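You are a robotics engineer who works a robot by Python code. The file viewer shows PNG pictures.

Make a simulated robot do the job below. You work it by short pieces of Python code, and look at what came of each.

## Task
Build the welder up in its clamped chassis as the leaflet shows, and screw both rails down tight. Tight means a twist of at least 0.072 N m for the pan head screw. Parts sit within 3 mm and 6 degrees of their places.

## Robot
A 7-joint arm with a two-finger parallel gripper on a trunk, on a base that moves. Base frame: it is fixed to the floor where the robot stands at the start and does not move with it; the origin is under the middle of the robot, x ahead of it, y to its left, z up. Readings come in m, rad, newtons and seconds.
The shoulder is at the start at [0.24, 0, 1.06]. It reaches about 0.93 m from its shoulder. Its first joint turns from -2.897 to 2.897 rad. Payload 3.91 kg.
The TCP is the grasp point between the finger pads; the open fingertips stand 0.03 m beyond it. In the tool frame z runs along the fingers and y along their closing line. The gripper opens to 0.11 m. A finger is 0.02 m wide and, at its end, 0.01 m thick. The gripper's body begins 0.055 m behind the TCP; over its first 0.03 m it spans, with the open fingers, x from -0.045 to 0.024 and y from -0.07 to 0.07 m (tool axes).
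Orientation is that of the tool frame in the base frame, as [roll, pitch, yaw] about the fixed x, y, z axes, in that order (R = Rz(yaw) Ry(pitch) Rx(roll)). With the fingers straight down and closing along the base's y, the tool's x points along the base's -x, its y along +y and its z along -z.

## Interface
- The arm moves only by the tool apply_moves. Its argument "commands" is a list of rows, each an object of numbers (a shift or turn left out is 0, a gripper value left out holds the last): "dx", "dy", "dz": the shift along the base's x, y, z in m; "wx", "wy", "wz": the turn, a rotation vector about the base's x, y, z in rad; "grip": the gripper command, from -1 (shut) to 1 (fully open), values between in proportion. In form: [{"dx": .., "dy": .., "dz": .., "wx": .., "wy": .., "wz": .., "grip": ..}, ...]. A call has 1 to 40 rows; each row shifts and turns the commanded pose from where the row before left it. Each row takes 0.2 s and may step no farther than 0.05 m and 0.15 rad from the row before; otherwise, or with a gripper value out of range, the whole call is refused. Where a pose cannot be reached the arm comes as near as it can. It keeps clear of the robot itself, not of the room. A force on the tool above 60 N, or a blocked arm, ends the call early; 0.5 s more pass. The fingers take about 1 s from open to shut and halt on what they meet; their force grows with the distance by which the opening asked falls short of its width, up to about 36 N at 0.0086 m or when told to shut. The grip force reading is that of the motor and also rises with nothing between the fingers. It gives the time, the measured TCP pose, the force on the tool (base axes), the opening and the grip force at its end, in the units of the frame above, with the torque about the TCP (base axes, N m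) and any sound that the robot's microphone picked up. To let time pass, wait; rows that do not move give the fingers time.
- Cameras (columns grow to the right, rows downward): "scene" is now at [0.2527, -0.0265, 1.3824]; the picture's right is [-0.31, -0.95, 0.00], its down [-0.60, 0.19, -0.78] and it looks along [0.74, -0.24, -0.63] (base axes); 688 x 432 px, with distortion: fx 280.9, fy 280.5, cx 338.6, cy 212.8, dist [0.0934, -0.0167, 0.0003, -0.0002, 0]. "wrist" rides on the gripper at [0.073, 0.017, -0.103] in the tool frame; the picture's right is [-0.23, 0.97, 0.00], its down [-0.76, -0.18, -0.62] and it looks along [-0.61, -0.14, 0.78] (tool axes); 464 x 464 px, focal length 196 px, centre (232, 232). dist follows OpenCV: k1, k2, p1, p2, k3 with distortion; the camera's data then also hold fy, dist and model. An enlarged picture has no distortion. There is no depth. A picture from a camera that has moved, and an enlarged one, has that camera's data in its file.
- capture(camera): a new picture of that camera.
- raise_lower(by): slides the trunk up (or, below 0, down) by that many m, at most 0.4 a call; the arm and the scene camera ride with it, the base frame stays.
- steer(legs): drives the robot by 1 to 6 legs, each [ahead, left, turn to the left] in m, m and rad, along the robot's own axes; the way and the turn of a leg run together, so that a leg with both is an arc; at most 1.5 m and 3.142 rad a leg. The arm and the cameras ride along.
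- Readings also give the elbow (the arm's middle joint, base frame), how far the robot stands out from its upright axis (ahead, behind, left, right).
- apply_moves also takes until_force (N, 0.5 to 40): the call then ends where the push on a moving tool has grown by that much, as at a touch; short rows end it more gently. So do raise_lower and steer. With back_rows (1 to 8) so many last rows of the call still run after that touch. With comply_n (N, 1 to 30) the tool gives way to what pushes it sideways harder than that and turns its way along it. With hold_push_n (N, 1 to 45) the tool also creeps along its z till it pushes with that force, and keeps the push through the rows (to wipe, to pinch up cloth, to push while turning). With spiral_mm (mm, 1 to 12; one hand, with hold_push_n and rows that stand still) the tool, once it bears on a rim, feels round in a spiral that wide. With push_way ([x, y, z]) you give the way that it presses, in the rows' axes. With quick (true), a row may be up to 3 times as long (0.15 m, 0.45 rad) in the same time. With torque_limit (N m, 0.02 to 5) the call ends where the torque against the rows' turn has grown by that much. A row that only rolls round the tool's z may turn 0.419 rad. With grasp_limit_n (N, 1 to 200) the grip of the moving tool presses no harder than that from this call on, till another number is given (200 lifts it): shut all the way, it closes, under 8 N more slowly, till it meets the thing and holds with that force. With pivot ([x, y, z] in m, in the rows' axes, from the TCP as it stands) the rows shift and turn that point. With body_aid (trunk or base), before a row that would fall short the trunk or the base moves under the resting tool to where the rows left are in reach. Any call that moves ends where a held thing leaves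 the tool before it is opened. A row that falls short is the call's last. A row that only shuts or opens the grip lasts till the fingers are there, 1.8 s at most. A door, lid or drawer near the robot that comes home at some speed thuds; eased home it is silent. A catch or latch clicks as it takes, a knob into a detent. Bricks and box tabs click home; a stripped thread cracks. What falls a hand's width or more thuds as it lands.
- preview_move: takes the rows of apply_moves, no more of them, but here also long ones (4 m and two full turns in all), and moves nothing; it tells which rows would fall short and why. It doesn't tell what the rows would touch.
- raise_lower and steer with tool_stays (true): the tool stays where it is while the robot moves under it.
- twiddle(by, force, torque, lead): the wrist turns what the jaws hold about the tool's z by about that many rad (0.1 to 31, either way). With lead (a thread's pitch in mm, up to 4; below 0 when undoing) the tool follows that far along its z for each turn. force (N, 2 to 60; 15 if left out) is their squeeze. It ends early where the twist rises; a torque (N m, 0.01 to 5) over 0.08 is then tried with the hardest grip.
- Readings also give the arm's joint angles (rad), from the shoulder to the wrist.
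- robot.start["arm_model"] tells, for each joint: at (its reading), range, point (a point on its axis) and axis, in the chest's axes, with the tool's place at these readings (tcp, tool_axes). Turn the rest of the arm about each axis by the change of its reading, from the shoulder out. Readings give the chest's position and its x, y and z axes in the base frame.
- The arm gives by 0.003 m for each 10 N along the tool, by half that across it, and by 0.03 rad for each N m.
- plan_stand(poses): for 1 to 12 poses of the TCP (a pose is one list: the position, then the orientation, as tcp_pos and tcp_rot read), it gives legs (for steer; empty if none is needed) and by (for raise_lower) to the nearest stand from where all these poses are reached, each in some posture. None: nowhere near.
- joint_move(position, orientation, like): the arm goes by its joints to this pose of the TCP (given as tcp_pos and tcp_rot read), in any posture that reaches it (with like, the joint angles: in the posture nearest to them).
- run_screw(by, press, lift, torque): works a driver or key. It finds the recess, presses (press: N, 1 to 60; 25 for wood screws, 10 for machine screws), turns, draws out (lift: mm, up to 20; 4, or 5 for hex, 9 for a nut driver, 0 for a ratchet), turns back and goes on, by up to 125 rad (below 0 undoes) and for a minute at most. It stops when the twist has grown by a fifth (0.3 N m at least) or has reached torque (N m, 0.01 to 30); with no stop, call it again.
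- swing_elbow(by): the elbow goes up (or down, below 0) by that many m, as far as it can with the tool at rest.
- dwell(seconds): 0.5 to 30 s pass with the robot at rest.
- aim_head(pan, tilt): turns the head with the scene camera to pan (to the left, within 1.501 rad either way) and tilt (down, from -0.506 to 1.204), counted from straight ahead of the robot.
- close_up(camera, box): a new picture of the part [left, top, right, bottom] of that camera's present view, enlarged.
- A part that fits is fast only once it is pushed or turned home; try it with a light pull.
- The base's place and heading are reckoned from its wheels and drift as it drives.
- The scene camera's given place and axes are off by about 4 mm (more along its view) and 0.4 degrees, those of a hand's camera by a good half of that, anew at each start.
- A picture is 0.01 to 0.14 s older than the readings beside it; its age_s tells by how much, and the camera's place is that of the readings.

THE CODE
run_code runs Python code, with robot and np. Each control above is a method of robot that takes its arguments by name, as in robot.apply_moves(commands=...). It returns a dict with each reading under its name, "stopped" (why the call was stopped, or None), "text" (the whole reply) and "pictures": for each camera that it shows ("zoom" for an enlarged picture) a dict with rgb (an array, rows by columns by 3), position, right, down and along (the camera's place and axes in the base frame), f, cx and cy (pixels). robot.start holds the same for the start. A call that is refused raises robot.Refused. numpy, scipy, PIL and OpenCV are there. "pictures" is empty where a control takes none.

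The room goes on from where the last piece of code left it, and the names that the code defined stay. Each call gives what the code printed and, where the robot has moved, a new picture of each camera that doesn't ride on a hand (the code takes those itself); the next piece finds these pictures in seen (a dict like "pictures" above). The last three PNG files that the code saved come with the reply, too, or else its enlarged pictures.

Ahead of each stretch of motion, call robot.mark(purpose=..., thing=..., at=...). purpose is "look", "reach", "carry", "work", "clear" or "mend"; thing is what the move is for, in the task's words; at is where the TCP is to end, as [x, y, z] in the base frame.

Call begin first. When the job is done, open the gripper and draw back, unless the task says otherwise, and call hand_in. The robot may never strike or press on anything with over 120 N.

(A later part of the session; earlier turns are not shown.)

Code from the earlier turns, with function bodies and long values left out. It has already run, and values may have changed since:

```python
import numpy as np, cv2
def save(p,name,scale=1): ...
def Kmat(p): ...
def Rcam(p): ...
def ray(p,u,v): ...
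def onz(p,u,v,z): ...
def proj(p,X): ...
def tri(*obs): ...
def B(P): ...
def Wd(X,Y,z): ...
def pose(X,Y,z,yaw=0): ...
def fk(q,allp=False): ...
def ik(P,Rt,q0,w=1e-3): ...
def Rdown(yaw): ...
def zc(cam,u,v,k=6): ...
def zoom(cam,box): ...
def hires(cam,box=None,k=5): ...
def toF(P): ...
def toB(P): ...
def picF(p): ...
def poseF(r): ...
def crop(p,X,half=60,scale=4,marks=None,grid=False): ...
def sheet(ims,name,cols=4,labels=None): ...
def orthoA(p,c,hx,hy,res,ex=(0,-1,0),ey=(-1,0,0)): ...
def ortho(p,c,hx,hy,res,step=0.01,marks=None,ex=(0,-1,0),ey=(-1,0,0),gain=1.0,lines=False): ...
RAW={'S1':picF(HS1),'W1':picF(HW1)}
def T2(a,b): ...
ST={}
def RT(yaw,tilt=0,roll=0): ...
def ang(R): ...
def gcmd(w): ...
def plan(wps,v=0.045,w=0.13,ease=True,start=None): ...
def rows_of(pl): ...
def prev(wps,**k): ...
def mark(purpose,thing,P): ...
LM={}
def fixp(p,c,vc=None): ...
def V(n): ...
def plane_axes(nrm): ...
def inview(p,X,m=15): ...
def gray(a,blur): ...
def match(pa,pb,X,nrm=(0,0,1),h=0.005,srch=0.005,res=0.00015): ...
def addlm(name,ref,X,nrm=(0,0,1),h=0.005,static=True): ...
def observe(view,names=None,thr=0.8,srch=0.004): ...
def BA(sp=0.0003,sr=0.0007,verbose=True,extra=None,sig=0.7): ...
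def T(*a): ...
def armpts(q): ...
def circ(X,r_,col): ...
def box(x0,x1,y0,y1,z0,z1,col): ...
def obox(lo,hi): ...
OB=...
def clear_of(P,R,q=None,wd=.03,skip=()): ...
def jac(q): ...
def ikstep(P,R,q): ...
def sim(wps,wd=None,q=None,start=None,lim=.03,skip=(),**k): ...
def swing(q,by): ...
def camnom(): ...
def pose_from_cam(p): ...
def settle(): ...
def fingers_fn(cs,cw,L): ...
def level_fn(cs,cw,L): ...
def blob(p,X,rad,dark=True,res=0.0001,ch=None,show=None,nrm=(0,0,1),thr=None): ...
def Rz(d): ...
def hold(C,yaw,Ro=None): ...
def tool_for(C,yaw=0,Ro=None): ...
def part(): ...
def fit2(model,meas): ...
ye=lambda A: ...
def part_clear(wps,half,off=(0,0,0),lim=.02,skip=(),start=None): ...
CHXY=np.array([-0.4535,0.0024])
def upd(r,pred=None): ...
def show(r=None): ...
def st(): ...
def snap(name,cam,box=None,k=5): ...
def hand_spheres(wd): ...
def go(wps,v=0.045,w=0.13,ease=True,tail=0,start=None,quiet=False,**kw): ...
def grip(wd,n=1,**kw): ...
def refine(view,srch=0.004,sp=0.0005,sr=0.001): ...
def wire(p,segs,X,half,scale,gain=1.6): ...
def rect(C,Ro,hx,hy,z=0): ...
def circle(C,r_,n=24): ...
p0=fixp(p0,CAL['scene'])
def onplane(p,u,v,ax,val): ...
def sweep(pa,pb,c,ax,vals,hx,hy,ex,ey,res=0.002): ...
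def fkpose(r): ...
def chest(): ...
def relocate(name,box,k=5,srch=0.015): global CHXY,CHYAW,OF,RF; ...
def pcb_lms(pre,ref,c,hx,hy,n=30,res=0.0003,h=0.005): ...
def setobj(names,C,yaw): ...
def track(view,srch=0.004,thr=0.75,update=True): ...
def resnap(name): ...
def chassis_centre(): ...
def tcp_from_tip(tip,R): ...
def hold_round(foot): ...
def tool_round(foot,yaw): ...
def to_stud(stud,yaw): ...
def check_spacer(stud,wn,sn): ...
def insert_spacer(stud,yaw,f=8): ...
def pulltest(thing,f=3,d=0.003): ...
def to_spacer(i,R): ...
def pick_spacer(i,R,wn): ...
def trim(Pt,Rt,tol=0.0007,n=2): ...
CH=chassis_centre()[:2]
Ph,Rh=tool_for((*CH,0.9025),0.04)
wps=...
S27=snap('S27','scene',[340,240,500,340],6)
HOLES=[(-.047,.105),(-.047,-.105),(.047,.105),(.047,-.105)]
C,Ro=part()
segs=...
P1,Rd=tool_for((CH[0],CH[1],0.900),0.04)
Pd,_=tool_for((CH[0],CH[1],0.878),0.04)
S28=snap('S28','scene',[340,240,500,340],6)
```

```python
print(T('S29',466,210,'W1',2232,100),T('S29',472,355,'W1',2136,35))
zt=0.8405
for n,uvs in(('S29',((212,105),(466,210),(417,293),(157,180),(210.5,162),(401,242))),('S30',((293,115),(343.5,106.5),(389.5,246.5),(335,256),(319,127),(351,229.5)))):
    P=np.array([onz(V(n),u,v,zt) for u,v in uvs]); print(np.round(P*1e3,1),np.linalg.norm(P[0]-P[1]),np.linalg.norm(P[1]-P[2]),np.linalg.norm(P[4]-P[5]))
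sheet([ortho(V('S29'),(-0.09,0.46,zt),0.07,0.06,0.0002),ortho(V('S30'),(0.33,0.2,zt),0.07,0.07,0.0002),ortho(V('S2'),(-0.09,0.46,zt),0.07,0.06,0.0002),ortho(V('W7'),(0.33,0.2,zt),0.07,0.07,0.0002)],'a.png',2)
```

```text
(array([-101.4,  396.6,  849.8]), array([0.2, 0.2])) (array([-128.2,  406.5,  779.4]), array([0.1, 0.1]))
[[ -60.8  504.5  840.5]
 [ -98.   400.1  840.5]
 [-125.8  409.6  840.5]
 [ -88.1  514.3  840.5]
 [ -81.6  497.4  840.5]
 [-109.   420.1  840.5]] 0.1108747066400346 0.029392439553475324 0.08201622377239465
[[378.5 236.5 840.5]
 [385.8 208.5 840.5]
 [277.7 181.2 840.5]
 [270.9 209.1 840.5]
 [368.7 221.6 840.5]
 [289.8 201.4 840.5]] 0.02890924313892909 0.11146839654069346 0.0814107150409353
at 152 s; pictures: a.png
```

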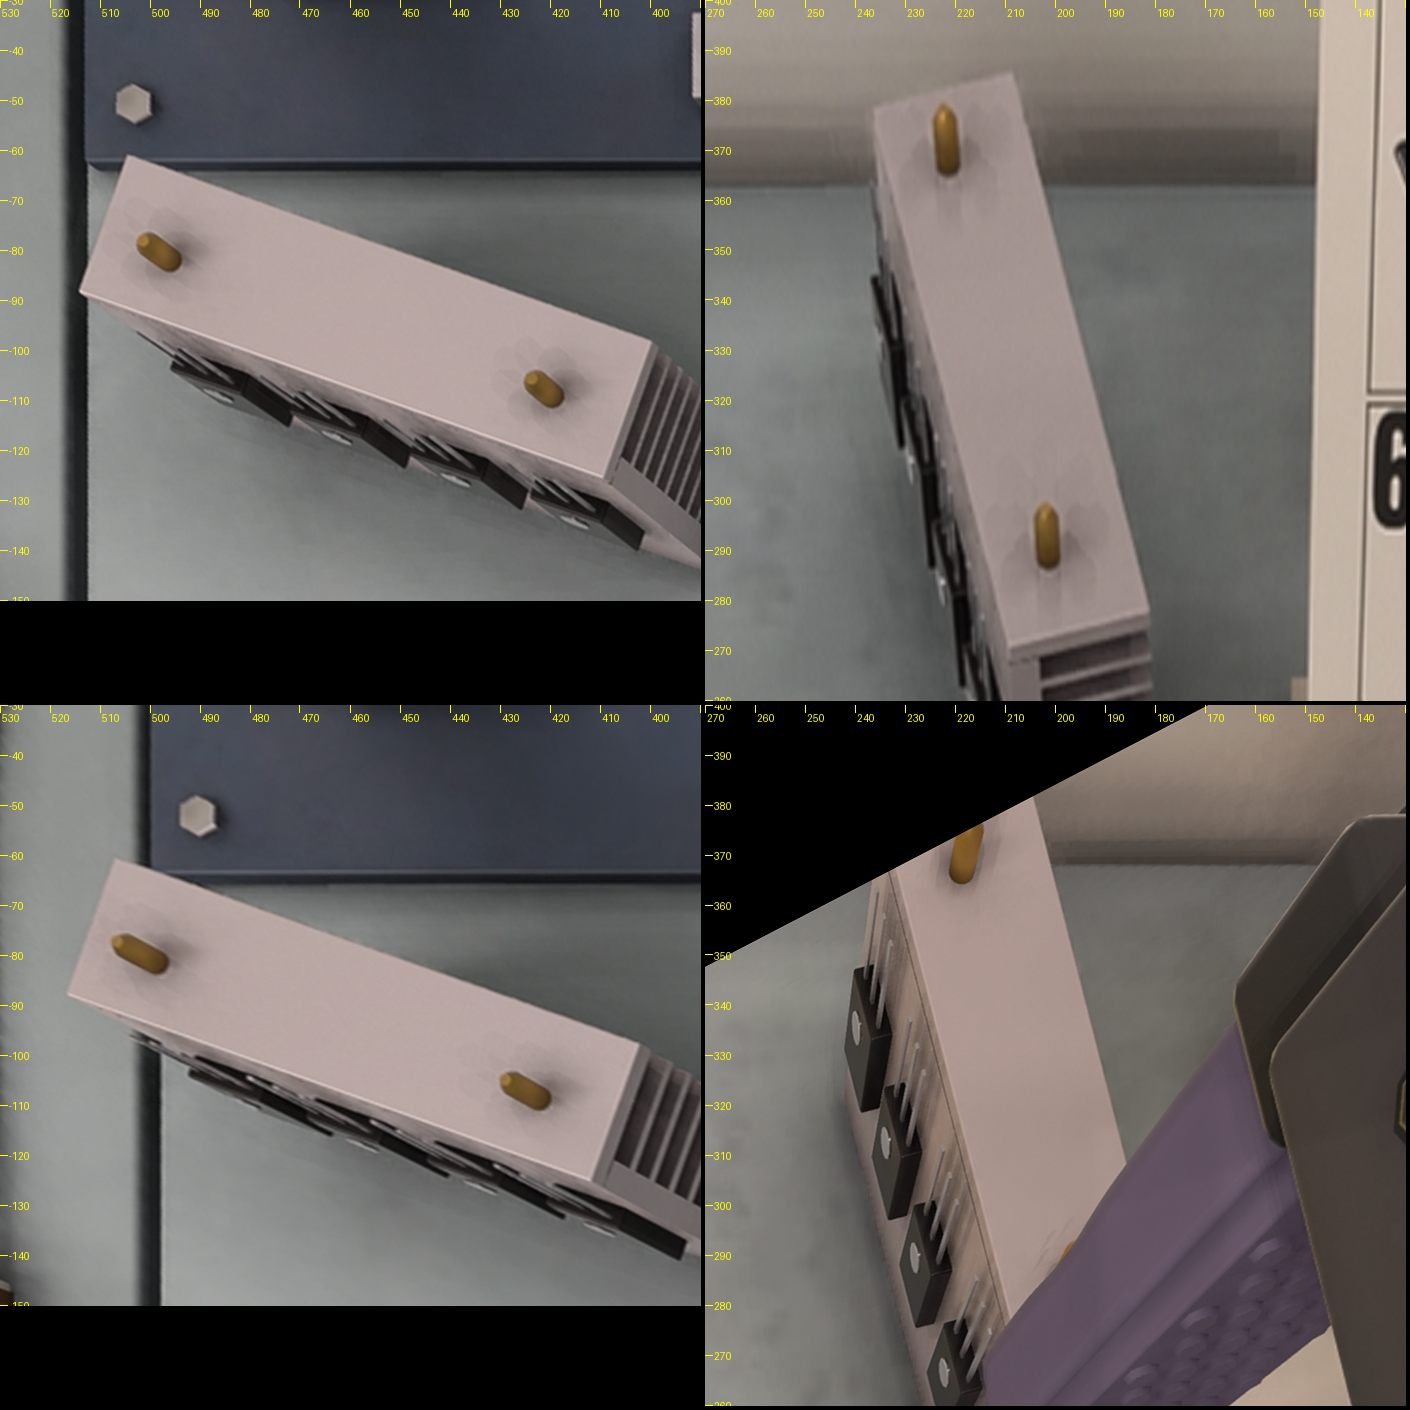

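```python
zt=0.850; HS={}
for nm,n,uvs in(('1','S29',((212,105),(466,210),(417,293),(157,180),(210.5,162),(401,242))),('2','S30',((293,115),(343.5,106.5),(389.5,246.5),(335,256),(319,127),(351,229.5)))):
    P=np.array([onz(V(n),u,v,zt) for u,v in uvs]); d=P[4]-P[5]; HS[nm]=(P[:4].mean(0),P[4:].mean(0),np.degrees(np.arctan2(d[1],d[0]))); print(HS[nm],np.linalg.norm(d))
OB['deck']=obox((-.058,-.131,.88),(.059,.103,.893)); OB['fin']=obox((-.002,-.05,.885),(.003,.031,.925))
for k in('caps','relay','spBL','spFL','spBR','spFR'): OB.pop(k)
c1,p1,a1=HS['1']; Rs1=RT(a1-180,0); Ps1=np.array([c1[0],c1[1],0.850-0.017+0.03]); P0=ST['P'].copy(); ST['load']=0
w1=[(P0+[0,0,0.05],ST['R'],0.025,0.02),(P0+[-0.02,0.0,0.175],ST['R'],0.05,0.05),(Ps1+[0,-0.04,0.245],Rs1,None,0.1),(Ps1+[0,0,0.045],Rs1)]
sim(w1+[(Ps1,Rs1)],wd=.025,lim=.04,skip=('deck','fin'))
mark('clear','deck plate',w1[1][0]); grip(0.02)
mark('reach','heat sink',Ps1); go(w1,tail=1)
W30=snap('W30','wrist',[0,0,464,280],5); refine('W30'); save(W30,'a.png',0.5)
S31=snap('S31','scene',[340,240,500,340],6); observe('S31'); save(S31,'b.png',1.1)
```

```text
(array([-0.0966,  0.4528,  0.85  ]), array([-0.0987,  0.4544,  0.85  ]), np.float64(70.51269499105501)) 0.08079036433690027
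(array([0.3185, 0.2082, 0.85  ]), array([0.3195, 0.2108, 0.85  ]), np.float64(14.307824438696722)) 0.08019390587083448
sim: ikerr 0.0000 q [ 0.09  1.92 -2.06  2.23 -1.57  0.98  0.82] elb [0.012 0.171 1.267] | 
t=152.6 P [  0.8 -13.3 930.5] ypr [-89.98   0.1   -0.05] F [-0.3  0.2 -0.3] T [ 0.02 -0.   -0.02] w 19.4 ff 0.1 elb [-0.31  -0.189  1.197] q [ 1.6   1.69 -1.7   2.22 -1.55  1.39 -0.96]
     tcp (0.0 -0.3 0.2) cam (-0.2 -0.0 -0.0) fk (1.0 0.3 1.1) pred (-0.0 0.0 0.0) chest z 1.1610
   > mean force: [-0.28, 0.15, 0.06]
t=156.8 P [-95.1 453.8 909.2] ypr [-109.32   -0.39   -0.08] F [-0.1 -0.   0.3] T [ 0.01 -0.02  0.  ] w 49.6 ff 0.0 elb [0.022 0.129 1.211] q [ 0.22  1.72 -1.78  2.24 -1.58  1.31  0.78]
     tcp (0.1 0.9 0.2) cam (0.1 -0.0 -0.0) fk (0.6 0.3 1.1) pred (-1.5 -1.0 -1.2) chest z 1.1617
scene [ 2.04 -2.85 -3.11 -5.69 -0.6  -1.28] +- [0.39 0.51 0.38 0.63 0.49 0.45]
wrist [ 0.88  0.97  2.71  2.   -3.14 -3.76] +- [0.11 0.2  0.3  0.56 0.52 0.49]
W30 13 med 0.09 >3px: 0 [-0.15  0.45 -0.04  0.43  0.17 -0.44]
tool now [-95.3 454.3 909.2] [-109.35   -0.37   -0.06]
at 157 s; pictures: scene, a.png, b.png
```

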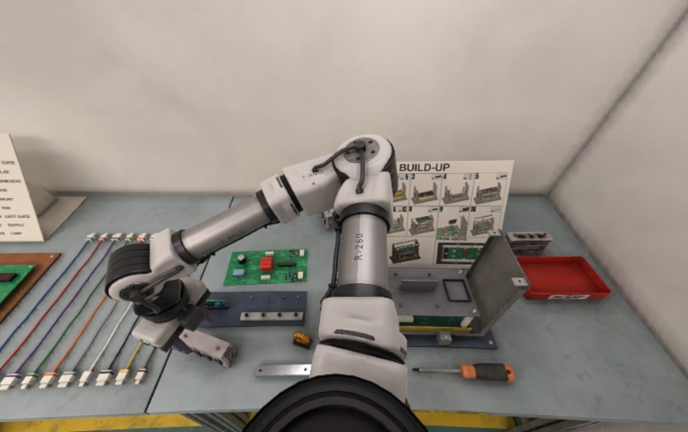

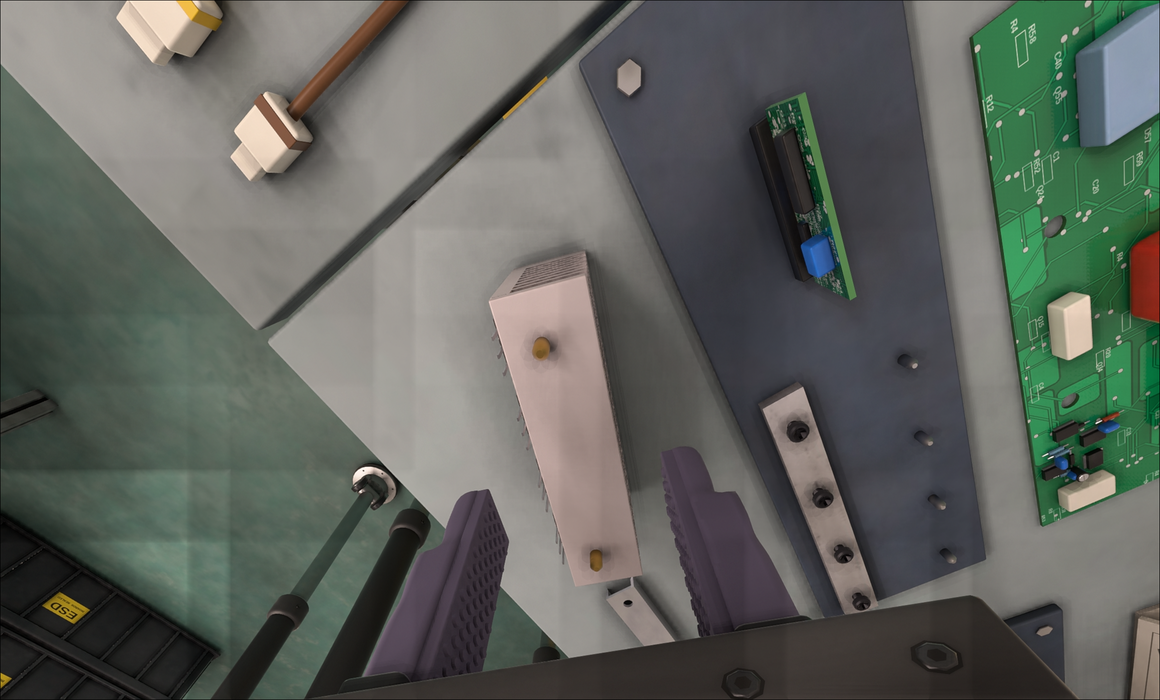

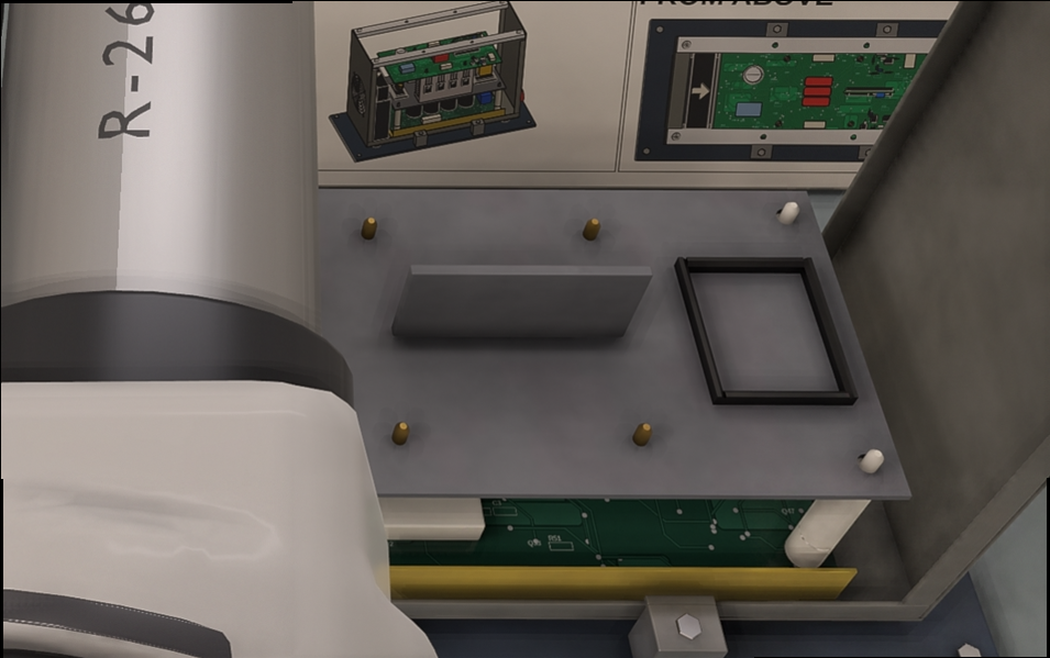

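```python
BA(sp=.0005,sr=.001,verbose=False)
DP=[]
for uv in((401.5,426),(644.5,426.5),(371,221),(594.5,221.5)):
    X=onz(V('S31'),uv[0]/1.1,uv[1]/1.1,0.8955); DP.append(X); print(X*1e3)
sheet([crop(V('S31'),X,20,6,[X,X-[0,0,.010]],10) for X in DP],'b.png',4)
sheet([ortho(V('W30'),(-0.097,0.453,0.850),0.065,0.045,0.00016,gain=1.2),ortho(V('S29'),(-0.097,0.453,0.850),0.065,0.045,0.00016,gain=1.2)],'a.png',2)
print(T('W30',489*2,301*2,'S29',157,180),T('W30',640*2,573*2,'S29',466,210),T('W30',586*2,273*2,'S29',212,105),T('W30',574*2,586*2,'S29',417,293))
```

```text
[-38.1104  34.3867 895.5   ]
[-37.8213 -45.343  895.5   ]
[ 39.3965  34.0356 895.5   ]
[ 39.6592 -45.6788 895.5   ]
(array([-91.6, 509. , 850.1]), array([0., 0.])) (array([-101.5,  397. ,  849.4]), array([0.5, 0.5])) (array([-64.4, 499.7, 849.4]), array([0., 0.])) (array([-128.7,  406.2,  849.7]), array([0.2, 0.2]))
at 157 s; pictures: b.png, a.png
```

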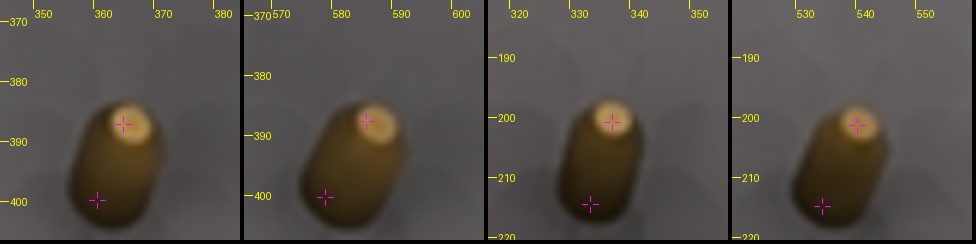

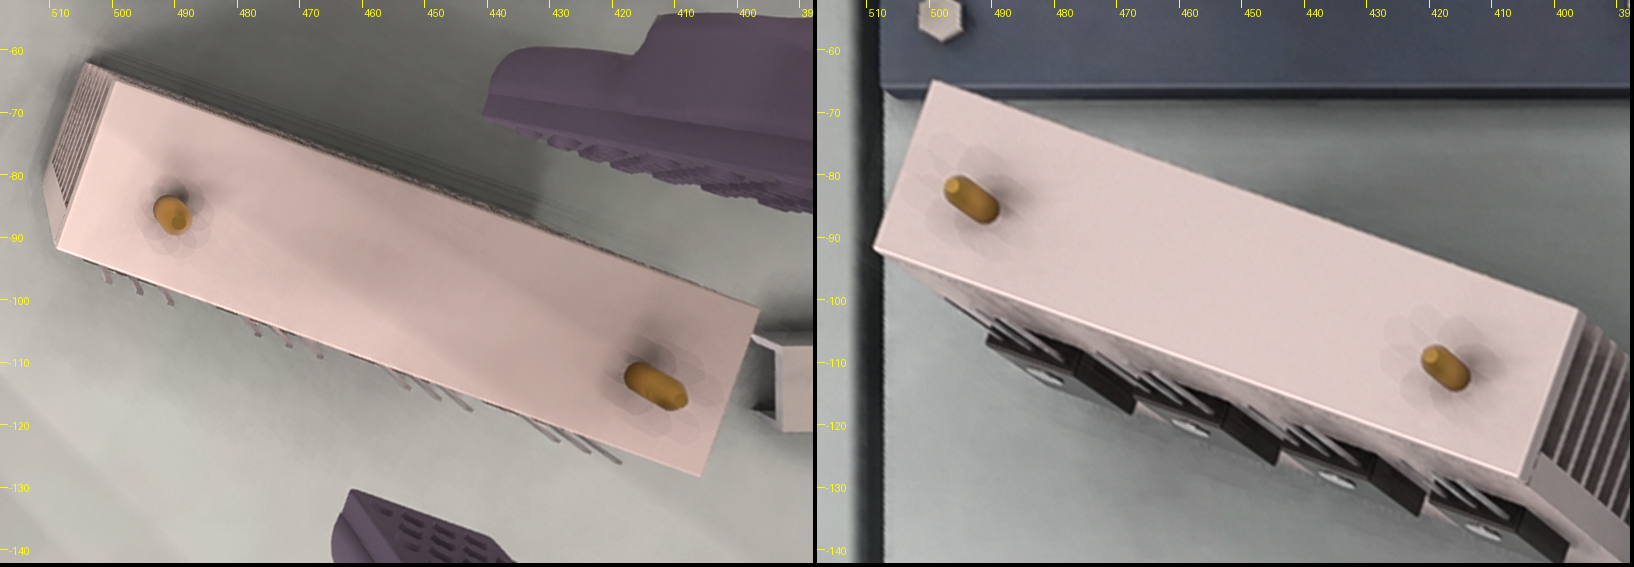

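```python
Rs1=RT(-109.6,0); Ps1=np.array([-0.0966,0.4529,0.863])
go([(Ps1+[0,0,0.02],Rs1,0.046,0.005),(Ps1,Rs1)],v=0.018); grip(0.0)
W31=snap('W31','wrist',[60,0,400,260],5); refine('W31')
ortho(V('W31'),(-0.097,0.453,0.850),0.065,0.045,0.00013,gain=1.2).save('a.png')
```

```text
t=158.1 P [-98.4 452.7 862. ] ypr [-109.38    0.08    0.21] F [0.2 0.5 0.3] T [ 0.02 -0.02  0.02] w 45.3 ff 0.1 elb [0.029 0.128 1.18 ] q [ 0.2   1.66 -1.9   2.23 -1.7   1.26  0.81]
     tcp (0.3 -0.2 -0.6) cam (-1.0 0.7 -0.3) fk (0.3 -0.5 1.4) pred (1.8 0.2 1.0) chest z 1.1617
t=159.1 P [-98.4 452.6 861.9] ypr [-109.79    0.17    0.13] F [0.7 0.1 0.3] T [-0.06 -0.01  0.02] w 28.5 ff 35.9 elb [0.024 0.133 1.181] q [ 0.2   1.66 -1.9   2.23 -1.7   1.26  0.82]
     tcp (0.3 -0.1 -0.4) cam (0.0 1.0 -0.1) fk (0.4 -0.4 1.5) pred (-0.0 0.1 0.1) chest z 1.1617
   > mean force: [0.33, -0.27, 0.1]
scene [ 2.04 -2.85 -3.11 -5.68 -0.61 -1.29] +- [0.39 0.51 0.38 0.63 0.48 0.45]
wrist [ 0.88  0.97  2.72  2.   -3.13 -3.77] +- [0.11 0.2  0.3  0.56 0.52 0.49]
at 159 s; pictures: scene, a.png
```

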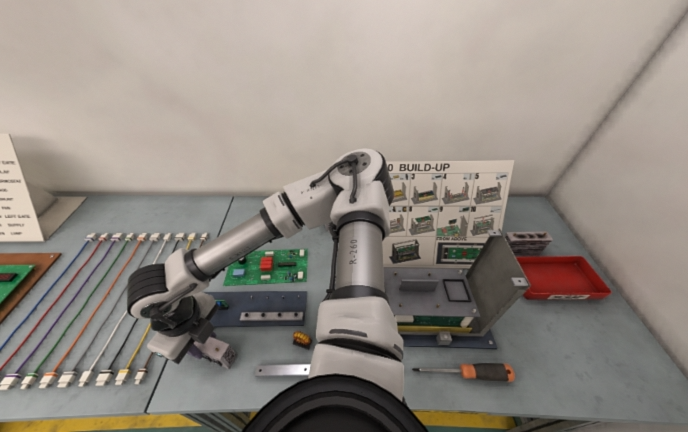

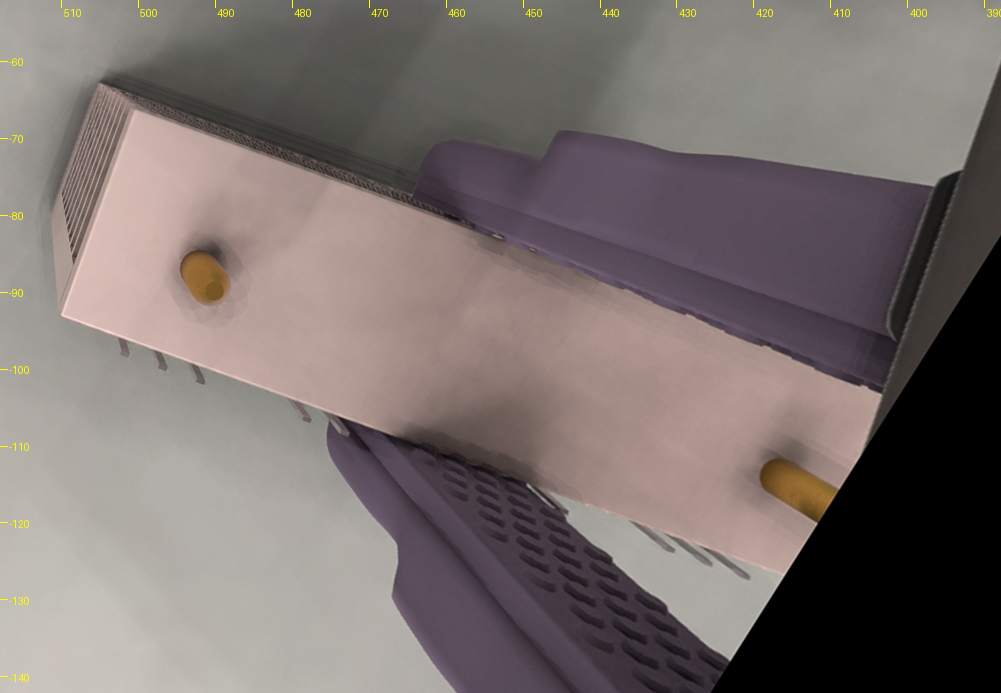

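```python
hold((-0.1010,0.4545,0.780),-19.7)
TF=np.array([-0.0382,-0.0060]); TB=np.array([0.0396,-0.0059])
Ph,Rh=tool_for((*TF,0.900),0.05); P0=ST['P'].copy()
wps=[(P0+[0.005,0,0.285],ST['R'],None,0.07),(Ph+[0,0,0.165],Rh,None,0.06),(Ph+[0,0,0.015],Rh,None,0.01),(Ph,Rh)]
sim(wps+[(Ph-[0,0,0.015],Rh)],lim=.035); part_clear(wps,np.array([.017,.055,.035]),(0.001,0,.035),lim=.03)
mark('carry','heat sink',Ph-[0,0,0.015])
go(wps,v=0.038,tail=2); ST['load']=max(0,-ST['r']['contact_force'][2]); st()
S32=snap('S32','scene',[340,240,500,340],6); observe('S32')
W32=snap('W32','wrist',[0,0,464,260],5); refine('W32'); st()
def hs_wire(C,Ro): return [(rect(C+Ro@np.array([.003,0,0]),Ro,.01435,.0547,z),(255,0,255)) for z in(0,.07)]+[(circle(C+Ro@np.array([0,s*.04,.07]),.0025),(255,0,255)) for s in(-1,1)]+[(circle(X,.0012),(0,255,255)) for X in DP]
C,Ro=part(); sheet([wire(V('S32'),hs_wire(C,Ro),C+[0,0,.03],210,2.2,1.4),wire(V('W32'),hs_wire(C,Ro),C+[0,0.03,.05],330,1.4,1.4)],'a.png',2)
```

```text
sim: ikerr 0.0000 q [ 1.68  1.3  -1.42  2.34 -1.66  1.87 -0.94] elb [-0.335 -0.181  1.07 ] | finger-fin 16@100%
part: bench 0.0@0%, deck 7.0@100%, fin 18.2@97%
t=164.6 P [-34.2 -10.2 982.8] ypr [-89.98   0.38   0.19] F [-0.1 -0.7 -2.9] T [-0.04  0.02  0.  ] w 28.5 ff 35.9 elb [-0.347 -0.19   1.198] q [ 1.71  1.68 -1.53  2.32 -1.45  1.52 -0.96]
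     tcp (-1.1 0.0 -0.3) cam (0.0 -0.1 0.0) fk (0.5 1.2 1.7) pred - chest z 1.1599
   > mean force: [0.13, -0.43, -3.46]
     part [-37.39  -9.01 900.94] rot [0.21 0.06 0.12]
scene [ 2.16 -2.83 -3.16 -5.63 -0.72 -1.3 ] +- [0.38 0.5  0.37 0.62 0.48 0.44]
wrist [ 0.88  1.    2.68  2.09 -3.08 -3.88] +- [0.11 0.2  0.3  0.54 0.52 0.48]
W32 12 med 0.21 >3px: 0 [0.17 0.79 0.08 0.58 0.18 0.49]
tool now [-34.   -9.4 982.9] [-89.95   0.41   0.2 ]
     part [-37.23  -8.17 901.02] rot [0.24 0.07 0.14]
at 165 s; pictures: scene, a.png
```

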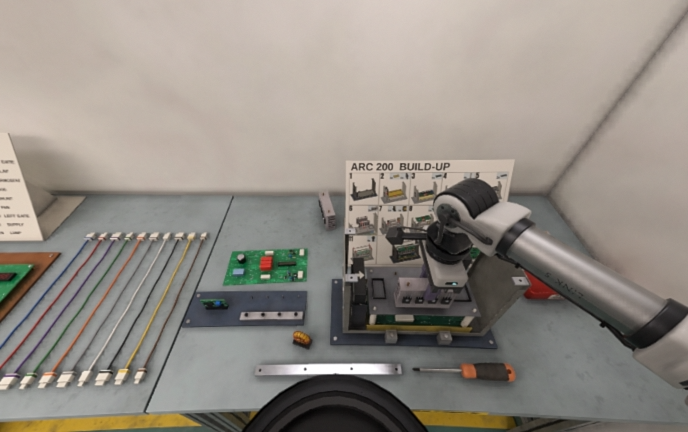

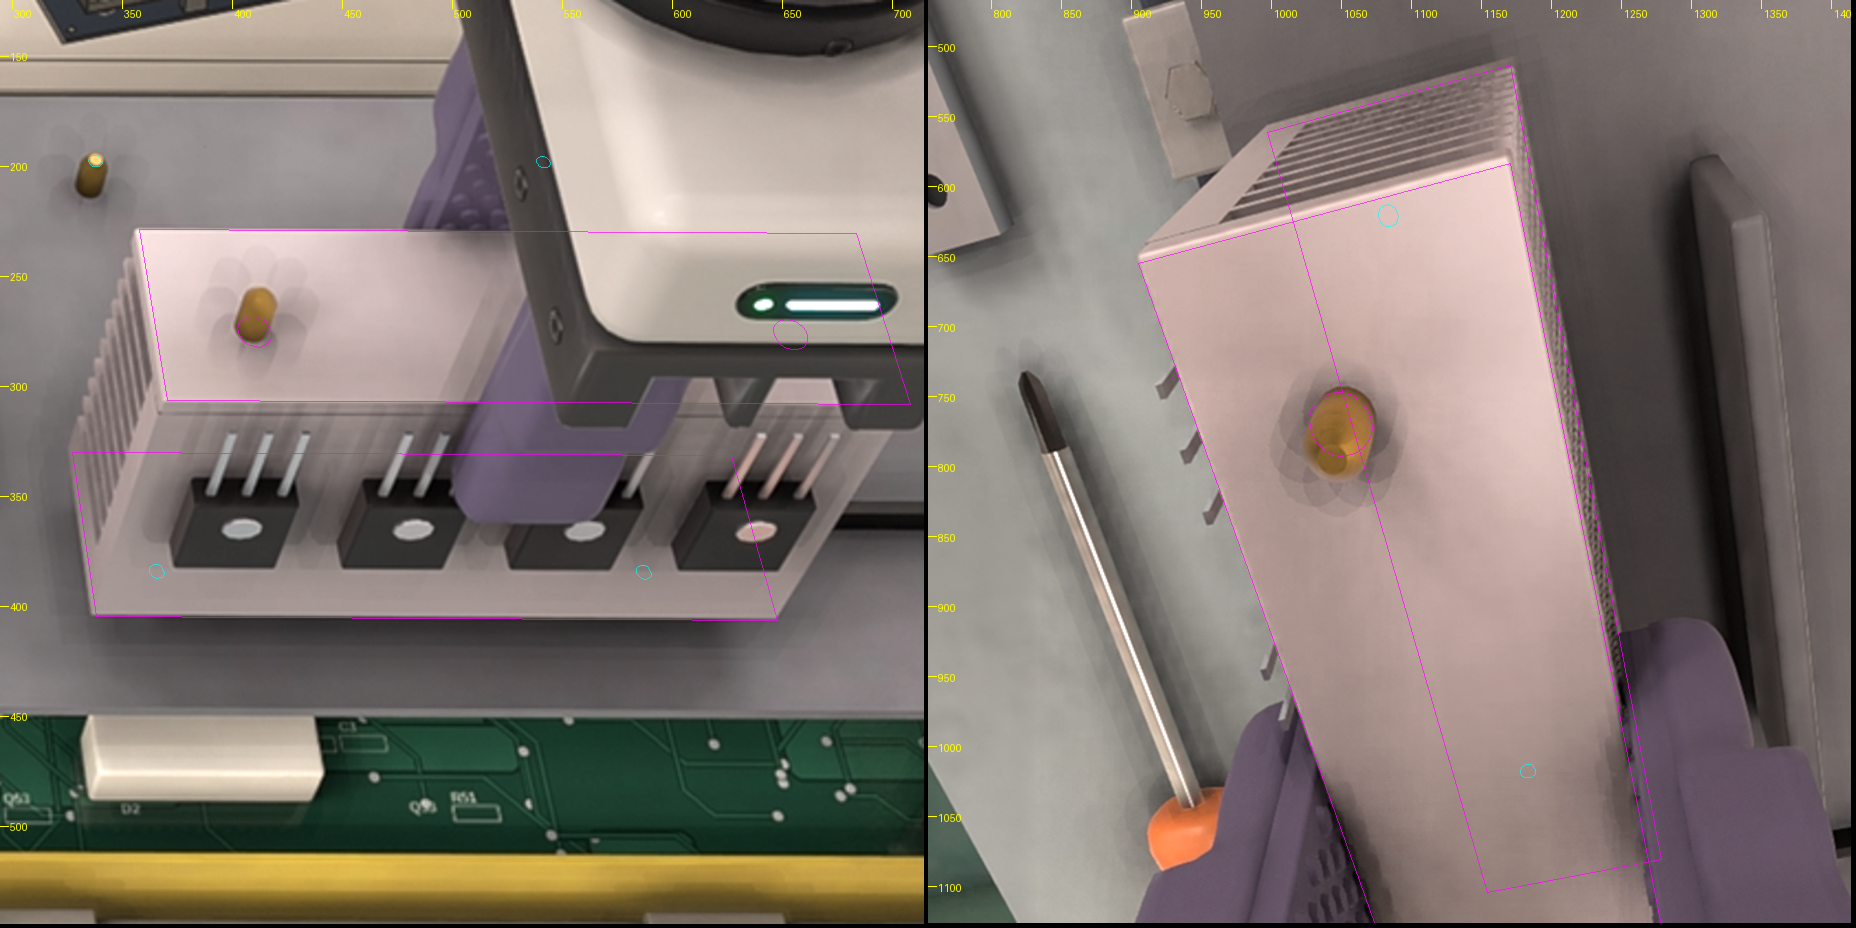

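```python
ST['cmd']=None; ST['load']=3.4
ST['oC']=ST['oC']+ST['R'].T@np.array([0.0001,0.0003,0])
trim(*tool_for((*TF,0.899),0.05),tol=0.001,n=1)
P1,Rd=tool_for((*TF,0.898),0.05); Pd,_=tool_for((*TF,0.881),0.05)
go([(P1,Rd,None,0.001),(Pd,Rd)],v=0.0025,until_force=10); st()
```

```text
t=165.5 P [-34.5  -5.7 980.2] ypr [-89.98   0.38   0.19] F [-0.1 -0.  -3. ] T [-0.01  0.01  0.  ] w 28.5 ff 35.8 elb [-0.343 -0.19   1.2  ] q [ 1.7   1.68 -1.53  2.33 -1.46  1.52 -0.94]
     tcp (0.9 1.6 -0.2) cam (-0.8 0.2 -0.3) fk (1.1 0.2 1.7) pred (-0.6 -1.5 0.7) chest z 1.1599
     part [-37.64  -4.24 898.34] rot [0.21 0.06 0.11]
t=168.2 P [-37.1  -8.1 967.7] ypr [-89.97   0.19  -0.37] F [-0.6 -0.1 -2.3] T [-0.01  0.03  0.01] w 28.5 ff 36.3 elb [-0.35  -0.192  1.193] q [ 1.72  1.67 -1.57  2.34 -1.5   1.5  -0.94]
     tcp (-0.7 0.9 0.0) cam (0.0 -0.2 0.3) fk (0.9 0.3 1.3) pred - chest z 1.1598
   > stopped in row 10: the force on the tool changed by as much as was asked; the commanded pose now lies on the row's line, as far along as the tool got
     part [-39.4   -6.86 885.78] rot [ 0.02 -0.5   0.12]
at 168 s; pictures: scene
```

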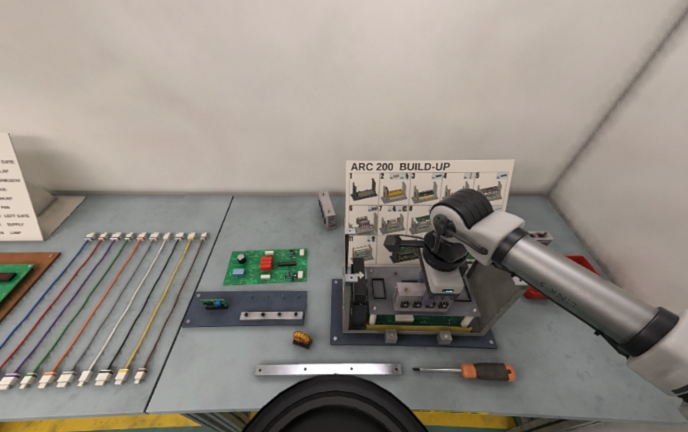

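```python
S33=snap('S33','scene',[340,240,500,340],6); observe('S33'); C,Ro=part(); wire(V('S33'),hs_wire(C,Ro),C+[0,0,.03],210,2.2,1.4).save('a.png')
for z in(0,0.1,0.2,0.3,0.4):
    print(z,'line near edge',np.round(onz(p0,330,372,z),3),np.round(onz(V('S2'),100*2,760*2,z),3),'foot',np.round(onz(V('W30'),372*2,487*2,z)-[*CHXY,0],3),np.round(onz(V('W9'),335/.6,505/.6,z)-[-0.4535,0.0024,0],3))
save(snap('S34','scene',[0,330,688,432],3),'b.png',0.8)
```

```text
0 line near edge [-0.112  0.258  0.   ] [-0.112  1.031  0.   ] foot [-0.316  0.151  0.   ] [-0.305  0.156  0.   ]
0.1 line near edge [-0.153  0.255  0.1  ] [-0.128  0.962  0.1  ] foot [-0.247  0.171  0.1  ] [-0.237  0.156  0.1  ]
0.2 line near edge [-0.193  0.253  0.2  ] [-0.144  0.892  0.2  ] foot [-0.179  0.19   0.2  ] [-0.168  0.157  0.2  ]
0.3 line near edge [-0.233  0.251  0.3  ] [-0.159  0.822  0.3  ] foot [-0.11  0.21  0.3 ] [-0.099  0.158  0.3  ]
0.4 line near edge [-0.274  0.248  0.4  ] [-0.175  0.752  0.4  ] foot [-0.041  0.229  0.4  ] [-0.03   0.159  0.4  ]
at 168 s; pictures: a.png, b.png
```

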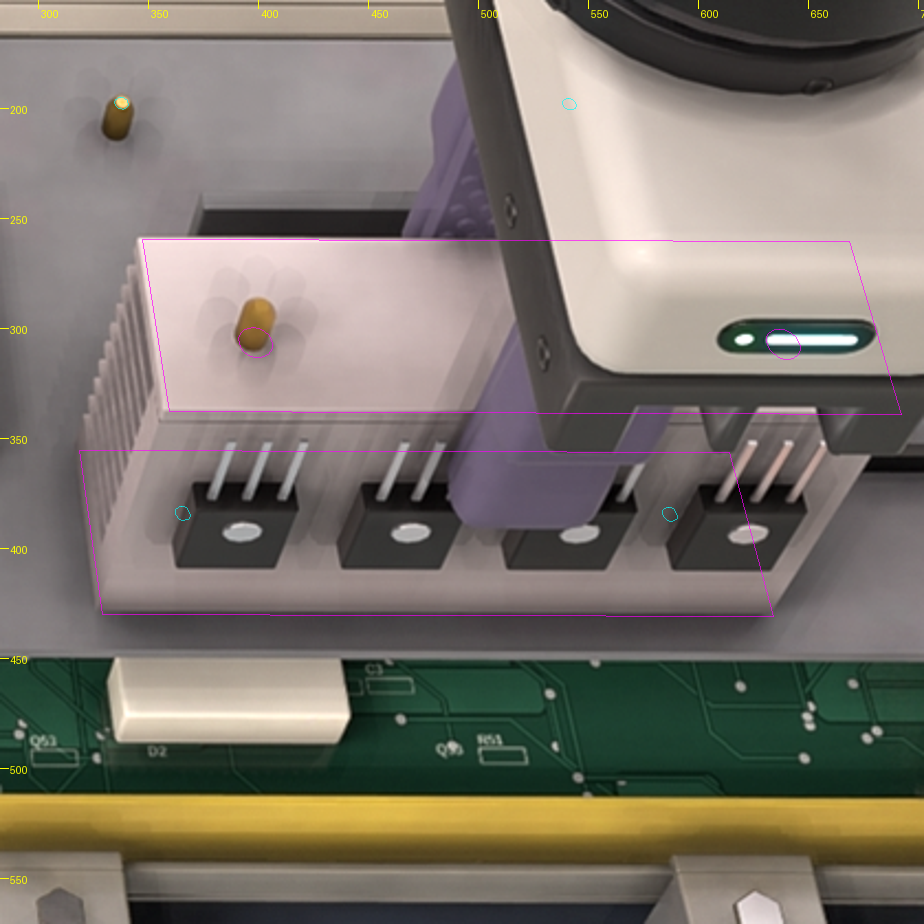

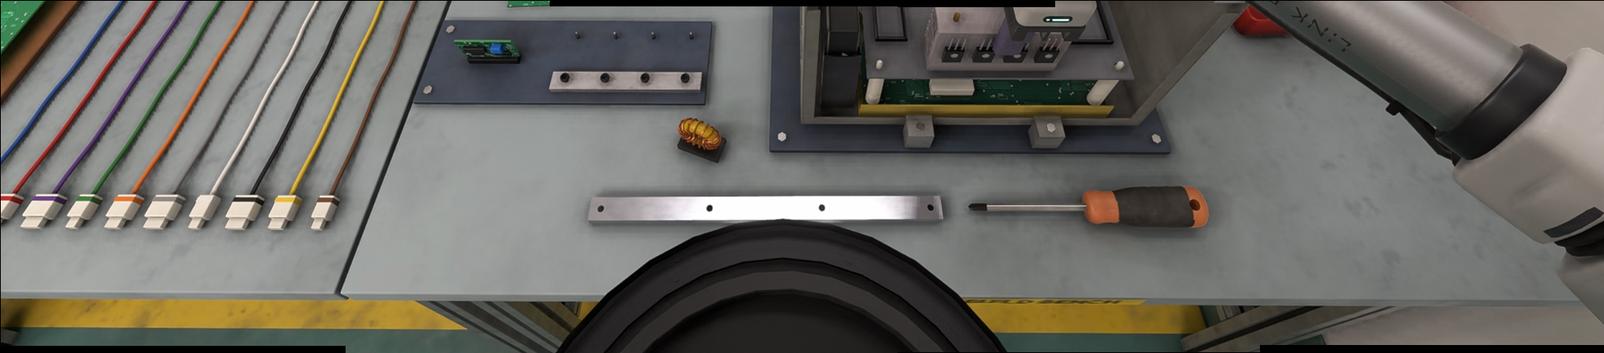

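```python
OB['hsF']=obox((-.055,-.061,.885),(-.021,.049,.965))
OB['stand']=obox((.13,-.27,.78),(.319,.152,.784))
c2,p2,a2=HS['2']; P0=ST['P'].copy()
for tilt in(0,8):
    Rs2=RT(a2,tilt); Ps2=tcp_from_tip((c2[0],c2[1],0.833),Rs2)
    w1=[(P0+[0,0,0.05],ST['R'],0.045,0.02),(P0+[0.02,0.01,0.15],RT(-80),0.05,0.05),(Ps2+[-0.02,0.03,0.26],Rs2,None,0.08),(Ps2+[0,0.0,0.045],Rs2)]
    q=sim(w1,wd=.045,lim=.04,skip=('deck','fin','hsF')); st_=(w1[-1][0],Rs2)
    sim([(Ps2,Rs2)],q=q,start=st_,wd=.045,lim=.05); q=swing(q,0.05); sim([(Ps2,Rs2)],q=q,start=st_,wd=.045,lim=.05)
```

```text
sim: ikerr 0.0000 q [ 0.48  1.52 -1.62  1.07 -1.6   1.5  -2.79] elb [0.002 0.035 1.138] | body-leaflet 22@91%, flange-leaflet 29@100%, camera-leaflet 37@100%
sim: ikerr 0.0000 q [ 0.47  1.46 -1.65  1.04 -1.63  1.44 -2.81] elb [0.002 0.04  1.116] | forearm-leaflet 7@100%, wrist-leaflet 21@100%, flange-leaflet 29@66%, camera-leaflet 31@100%, body-leaflet 39@0%
sim: ikerr 0.0000 q [ 0.43  1.62 -1.94  1.04 -1.33  1.28 -2.82] elb [0.008 0.05  1.164] | forearm-leaflet 12@100%, wrist-leaflet 21@100%, flange-leaflet 29@66%, camera-leaflet 31@100%, body-leaflet 39@0%
sim: ikerr 0.0000 q [ 0.35  1.52 -1.63  0.83 -1.54  1.63 -2.91] elb [0.016 0.08  1.138] | body-leaflet 35@89%, camera-leaflet 38@100%, wrist-wallBack 39@100%
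sim: ikerr 0.0000 q [ 0.33  1.46 -1.65  0.79 -1.57  1.57 -2.93] elb [0.016 0.087 1.116] | forearm-leaflet 13@100%, camera-leaflet 36@66%, elbow-tabBL 38@100%, wrist-wallBack 39@0%, wrist-leaflet 46@100%, elbow-wallL 47@100%, flange-leaflet 47@0%, forearm-wallBack 49@33%
sim: ikerr 0.0000 q [ 0.28  1.62 -2.08  0.79 -1.14  1.4  -2.96] elb [0.021 0.1   1.162] | forearm-leaflet 27@100%, camera-leaflet 36@66%, wrist-wallBack 39@0%, wrist-leaflet 46@100%, flange-leaflet 47@0%, forearm-wallBack 49@33%
at 168 s; pictures: none, as the robot has not moved
```

```python
ST['load']=0
mark('clear','heat sink',P0+[0,0,0.15]); grip(0.04)
w1=[(P0+[0,0,0.05],ST['R'],0.045,0.02),((0.06,0.02,1.11),RT(-65),0.05)]
sim(w1,wd=.045,lim=.03,skip=('deck','fin','hsF')); go(w1)
mark('reach','heat sink',(0.3185,0.208,0.863))
r=robot.steer(legs=[[0.035,0.18,0.0]]); ST['r']=r; print(r['stopped'])
relocate('S35',[240,150,600,380]); save(RAW['S35'],'a.png',0.7)
```

```text
t=168.9 P [-37.2  -7.8 967.5] ypr [-89.96  -0.34  -0.42] F [0.2 0.2 0.3] T [0.01 0.01 0.  ] w 39.5 ff 0.0 elb [-0.35  -0.191  1.194] q [ 1.72  1.67 -1.57  2.35 -1.51  1.5  -0.94]
     tcp (-0.1 0.4 -0.3) cam (0.1 0.3 0.6) fk (-0.5 0.0 1.2) pred (0.1 -0.3 0.2) chest z 1.1599
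   > mean force: [0.48, 0.14, -0.44]
sim: ikerr 0.0000 q [ 1.41  1.81 -1.3   2.   -1.24  1.7  -1.36] elb [-0.243 -0.168  1.256] | 
t=170.7 P [  60.9   21.9 1112. ] ypr [-65.1    0.27   0.19] F [-0.4  1.2  0.1] T [-0.01 -0.    0.01] w 49.7 ff 0.1 elb [-0.241 -0.167  1.258] q [ 1.4   1.82 -1.3   1.99 -1.23  1.71 -1.35]
     tcp (0.1 0.3 -0.1) cam (-0.1 0.2 0.1) fk (1.4 0.0 2.2) pred (-0.9 -1.9 -2.0) chest z 1.1599
None
relocate 91 shift [ 0.14  2.21 -0.22] yaw 0.060 med res 0.07
relocate 89 shift [-0.   -0.   -0.22] yaw -0.000 med res 0.07
chest [-0.4009  0.3508] [-0.4023  0.3512  1.1579] yaw 0.05
t=172.9 P [  93.3  203.  1112.8] ypr [-65.34   0.2    0.23] F [-1.1  0.8 -0.3] T [-0.01  0.02  0.  ] w 49.7 ff 0.2 elb [-0.209  0.015  1.254] q [ 1.4   1.82 -1.3   1.99 -1.23  1.71 -1.35]
     tcp (-0.1 0.4 0.2) cam (1.4 -0.6 0.0) fk (0.7 0.1 -1.1) pred - chest z 1.1579
at 173 s; pictures: scene, a.png
```

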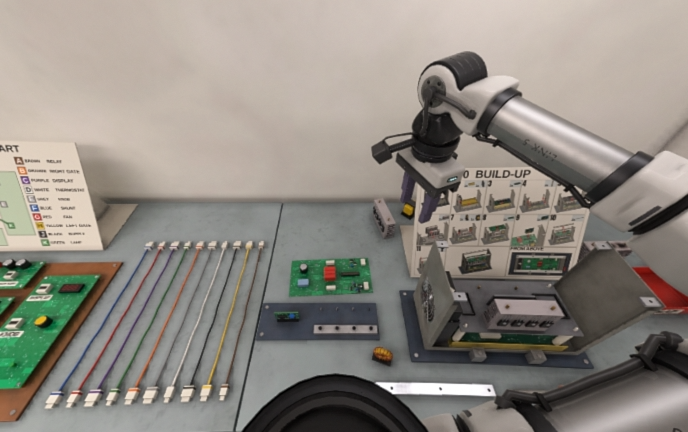

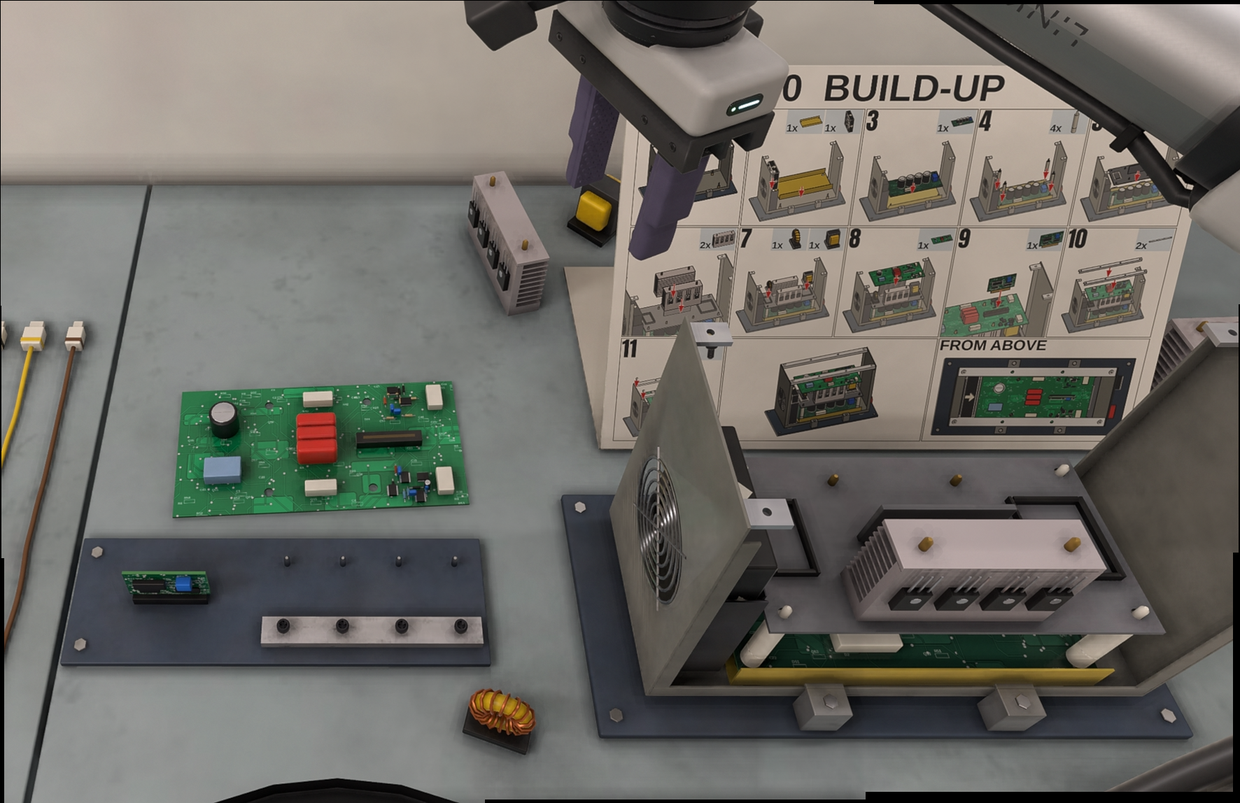

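```python
Rs2=RT(a2,0); Ps2=tcp_from_tip((c2[0],c2[1],0.833),Rs2)
w1=[(Ps2+[-0.03,0.04,0.23],Rs2,None,0.1),(Ps2+[0,0.005,0.09],Rs2,None,0.02),(Ps2+[0,0.0,0.045],Rs2)]
q=sim(w1+[(Ps2,Rs2)],wd=.05,lim=.05); prev(w1+[(Ps2,Rs2)])
```

```text
sim: ikerr 0.0395 q [ 0.84  1.42 -1.59  1.19 -1.71  1.49 -3.  ] elb [-0.037  0.11   1.102] | forearm-leaflet 7@100%, elbow-tabBL 21@100%, wrist-leaflet 21@100%, elbow-tabFL 21@100%, body-leaflet 22@78%, elbow-wallL 27@100%, forearm-tabBL 27@100%, flange-leaflet 29@96%, camera-leaflet 31@100%, upper-tabFL 31@100%, forearm-wallL 32@100%, upper-wallL 33@100%, elbow-flBL 38@100%, elbow-flFL 41@100%, forearm-flBL 42@100%, finger-leaflet 43@78%, upper-flFL 49@100%
17 rows: would fall short: row 15 (row 15: joint 7 at its end (1 is at the shoulder); short by 0.021 m and 0.0 rad; another posture of the arm reaches the last pose; with body_aid the robot looks for a place from which the rows are in reach)
at 173 s; pictures: scene
```

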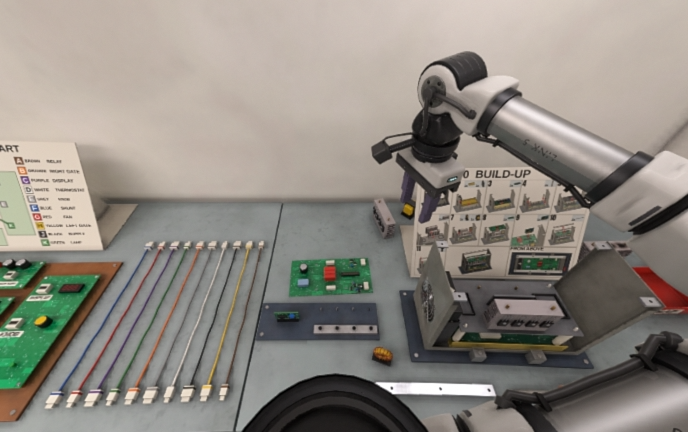

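```python
for tilt in(0,-5):
    Rs2=RT(a2-180,tilt); Ps2=tcp_from_tip((c2[0],c2[1],0.834),Rs2)
    w1=[(Ps2+[-0.05,0.04,0.23],RT(-150),None,0.1),(Ps2+[-0.005,0.005,0.09],Rs2,None,0.02),(Ps2+[0,0.0,0.045],Rs2)]
    q=sim(w1,wd=.05,lim=.05); st_=(w1[-1][0],Rs2)
    for by in(0.08,0.12):
        q2=swing(q,by); sim([(Ps2,Rs2)],q=q2,start=st_,wd=.045,lim=.05)
S36=snap('S36','scene',[365,180,440,245],6); crop(V('S36'),(0.378,0.112,0.81),110,4,None,20).save('a.png')
```

```text
sim: ikerr 0.0000 q [ 0.8   1.67 -1.84  1.18 -1.38  1.36  0.1 ] elb [-0.025  0.118  1.183] | camera-wallBack 16@100%, body-leaflet 18@85%, box-leaflet 27@92%, flange-leaflet 29@100%, finger-leaflet 38@85%, wrist-leaflet 48@100%, forearm-leaflet 49@100%
sim: ikerr 0.0000 q [ 0.62  1.86 -2.38  1.15 -0.89  1.03 -0.03] elb [0.    0.167 1.236] | camera-wallBack 16@0%, wrist-leaflet 21@100%, forearm-leaflet 26@100%, flange-leaflet 29@66%, box-leaflet 32@0%, body-leaflet 39@0%
sim: ikerr 0.0000 q [ 0.53  1.92 -2.56  1.15 -0.68  0.95 -0.12] elb [0.009 0.19  1.255] | camera-wallBack 16@0%, wrist-leaflet 21@100%, flange-leaflet 29@66%, forearm-leaflet 29@100%, box-leaflet 32@0%, body-leaflet 39@0%
sim: ikerr 0.0000 q [ 0.72  1.66 -1.86  1.07 -1.35  1.45  0.06] elb [-0.009  0.138  1.18 ] | camera-wallBack 4@100%, body-leaflet 25@85%, box-leaflet 31@92%, flange-leaflet 39@96%, finger-leaflet 43@82%
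sim: ikerr 0.0000 q [ 0.52  1.86 -2.5   1.04 -0.75  1.11 -0.11] elb [0.017 0.195 1.233] | camera-wallBack 4@0%, wrist-leaflet 36@100%, forearm-leaflet 37@100%, box-leaflet 38@0%, flange-leaflet 40@0%, body-leaflet 48@0%
sim: ikerr 0.0000 q [ 0.49  1.88 -2.56  1.04 -0.68  1.09 -0.14] elb [0.019 0.202 1.238] | camera-wallBack 4@0%, wrist-leaflet 36@100%, forearm-leaflet 38@100%, box-leaflet 38@0%, flange-leaflet 40@0%, body-leaflet 48@0%
at 173 s; pictures: a.png
```

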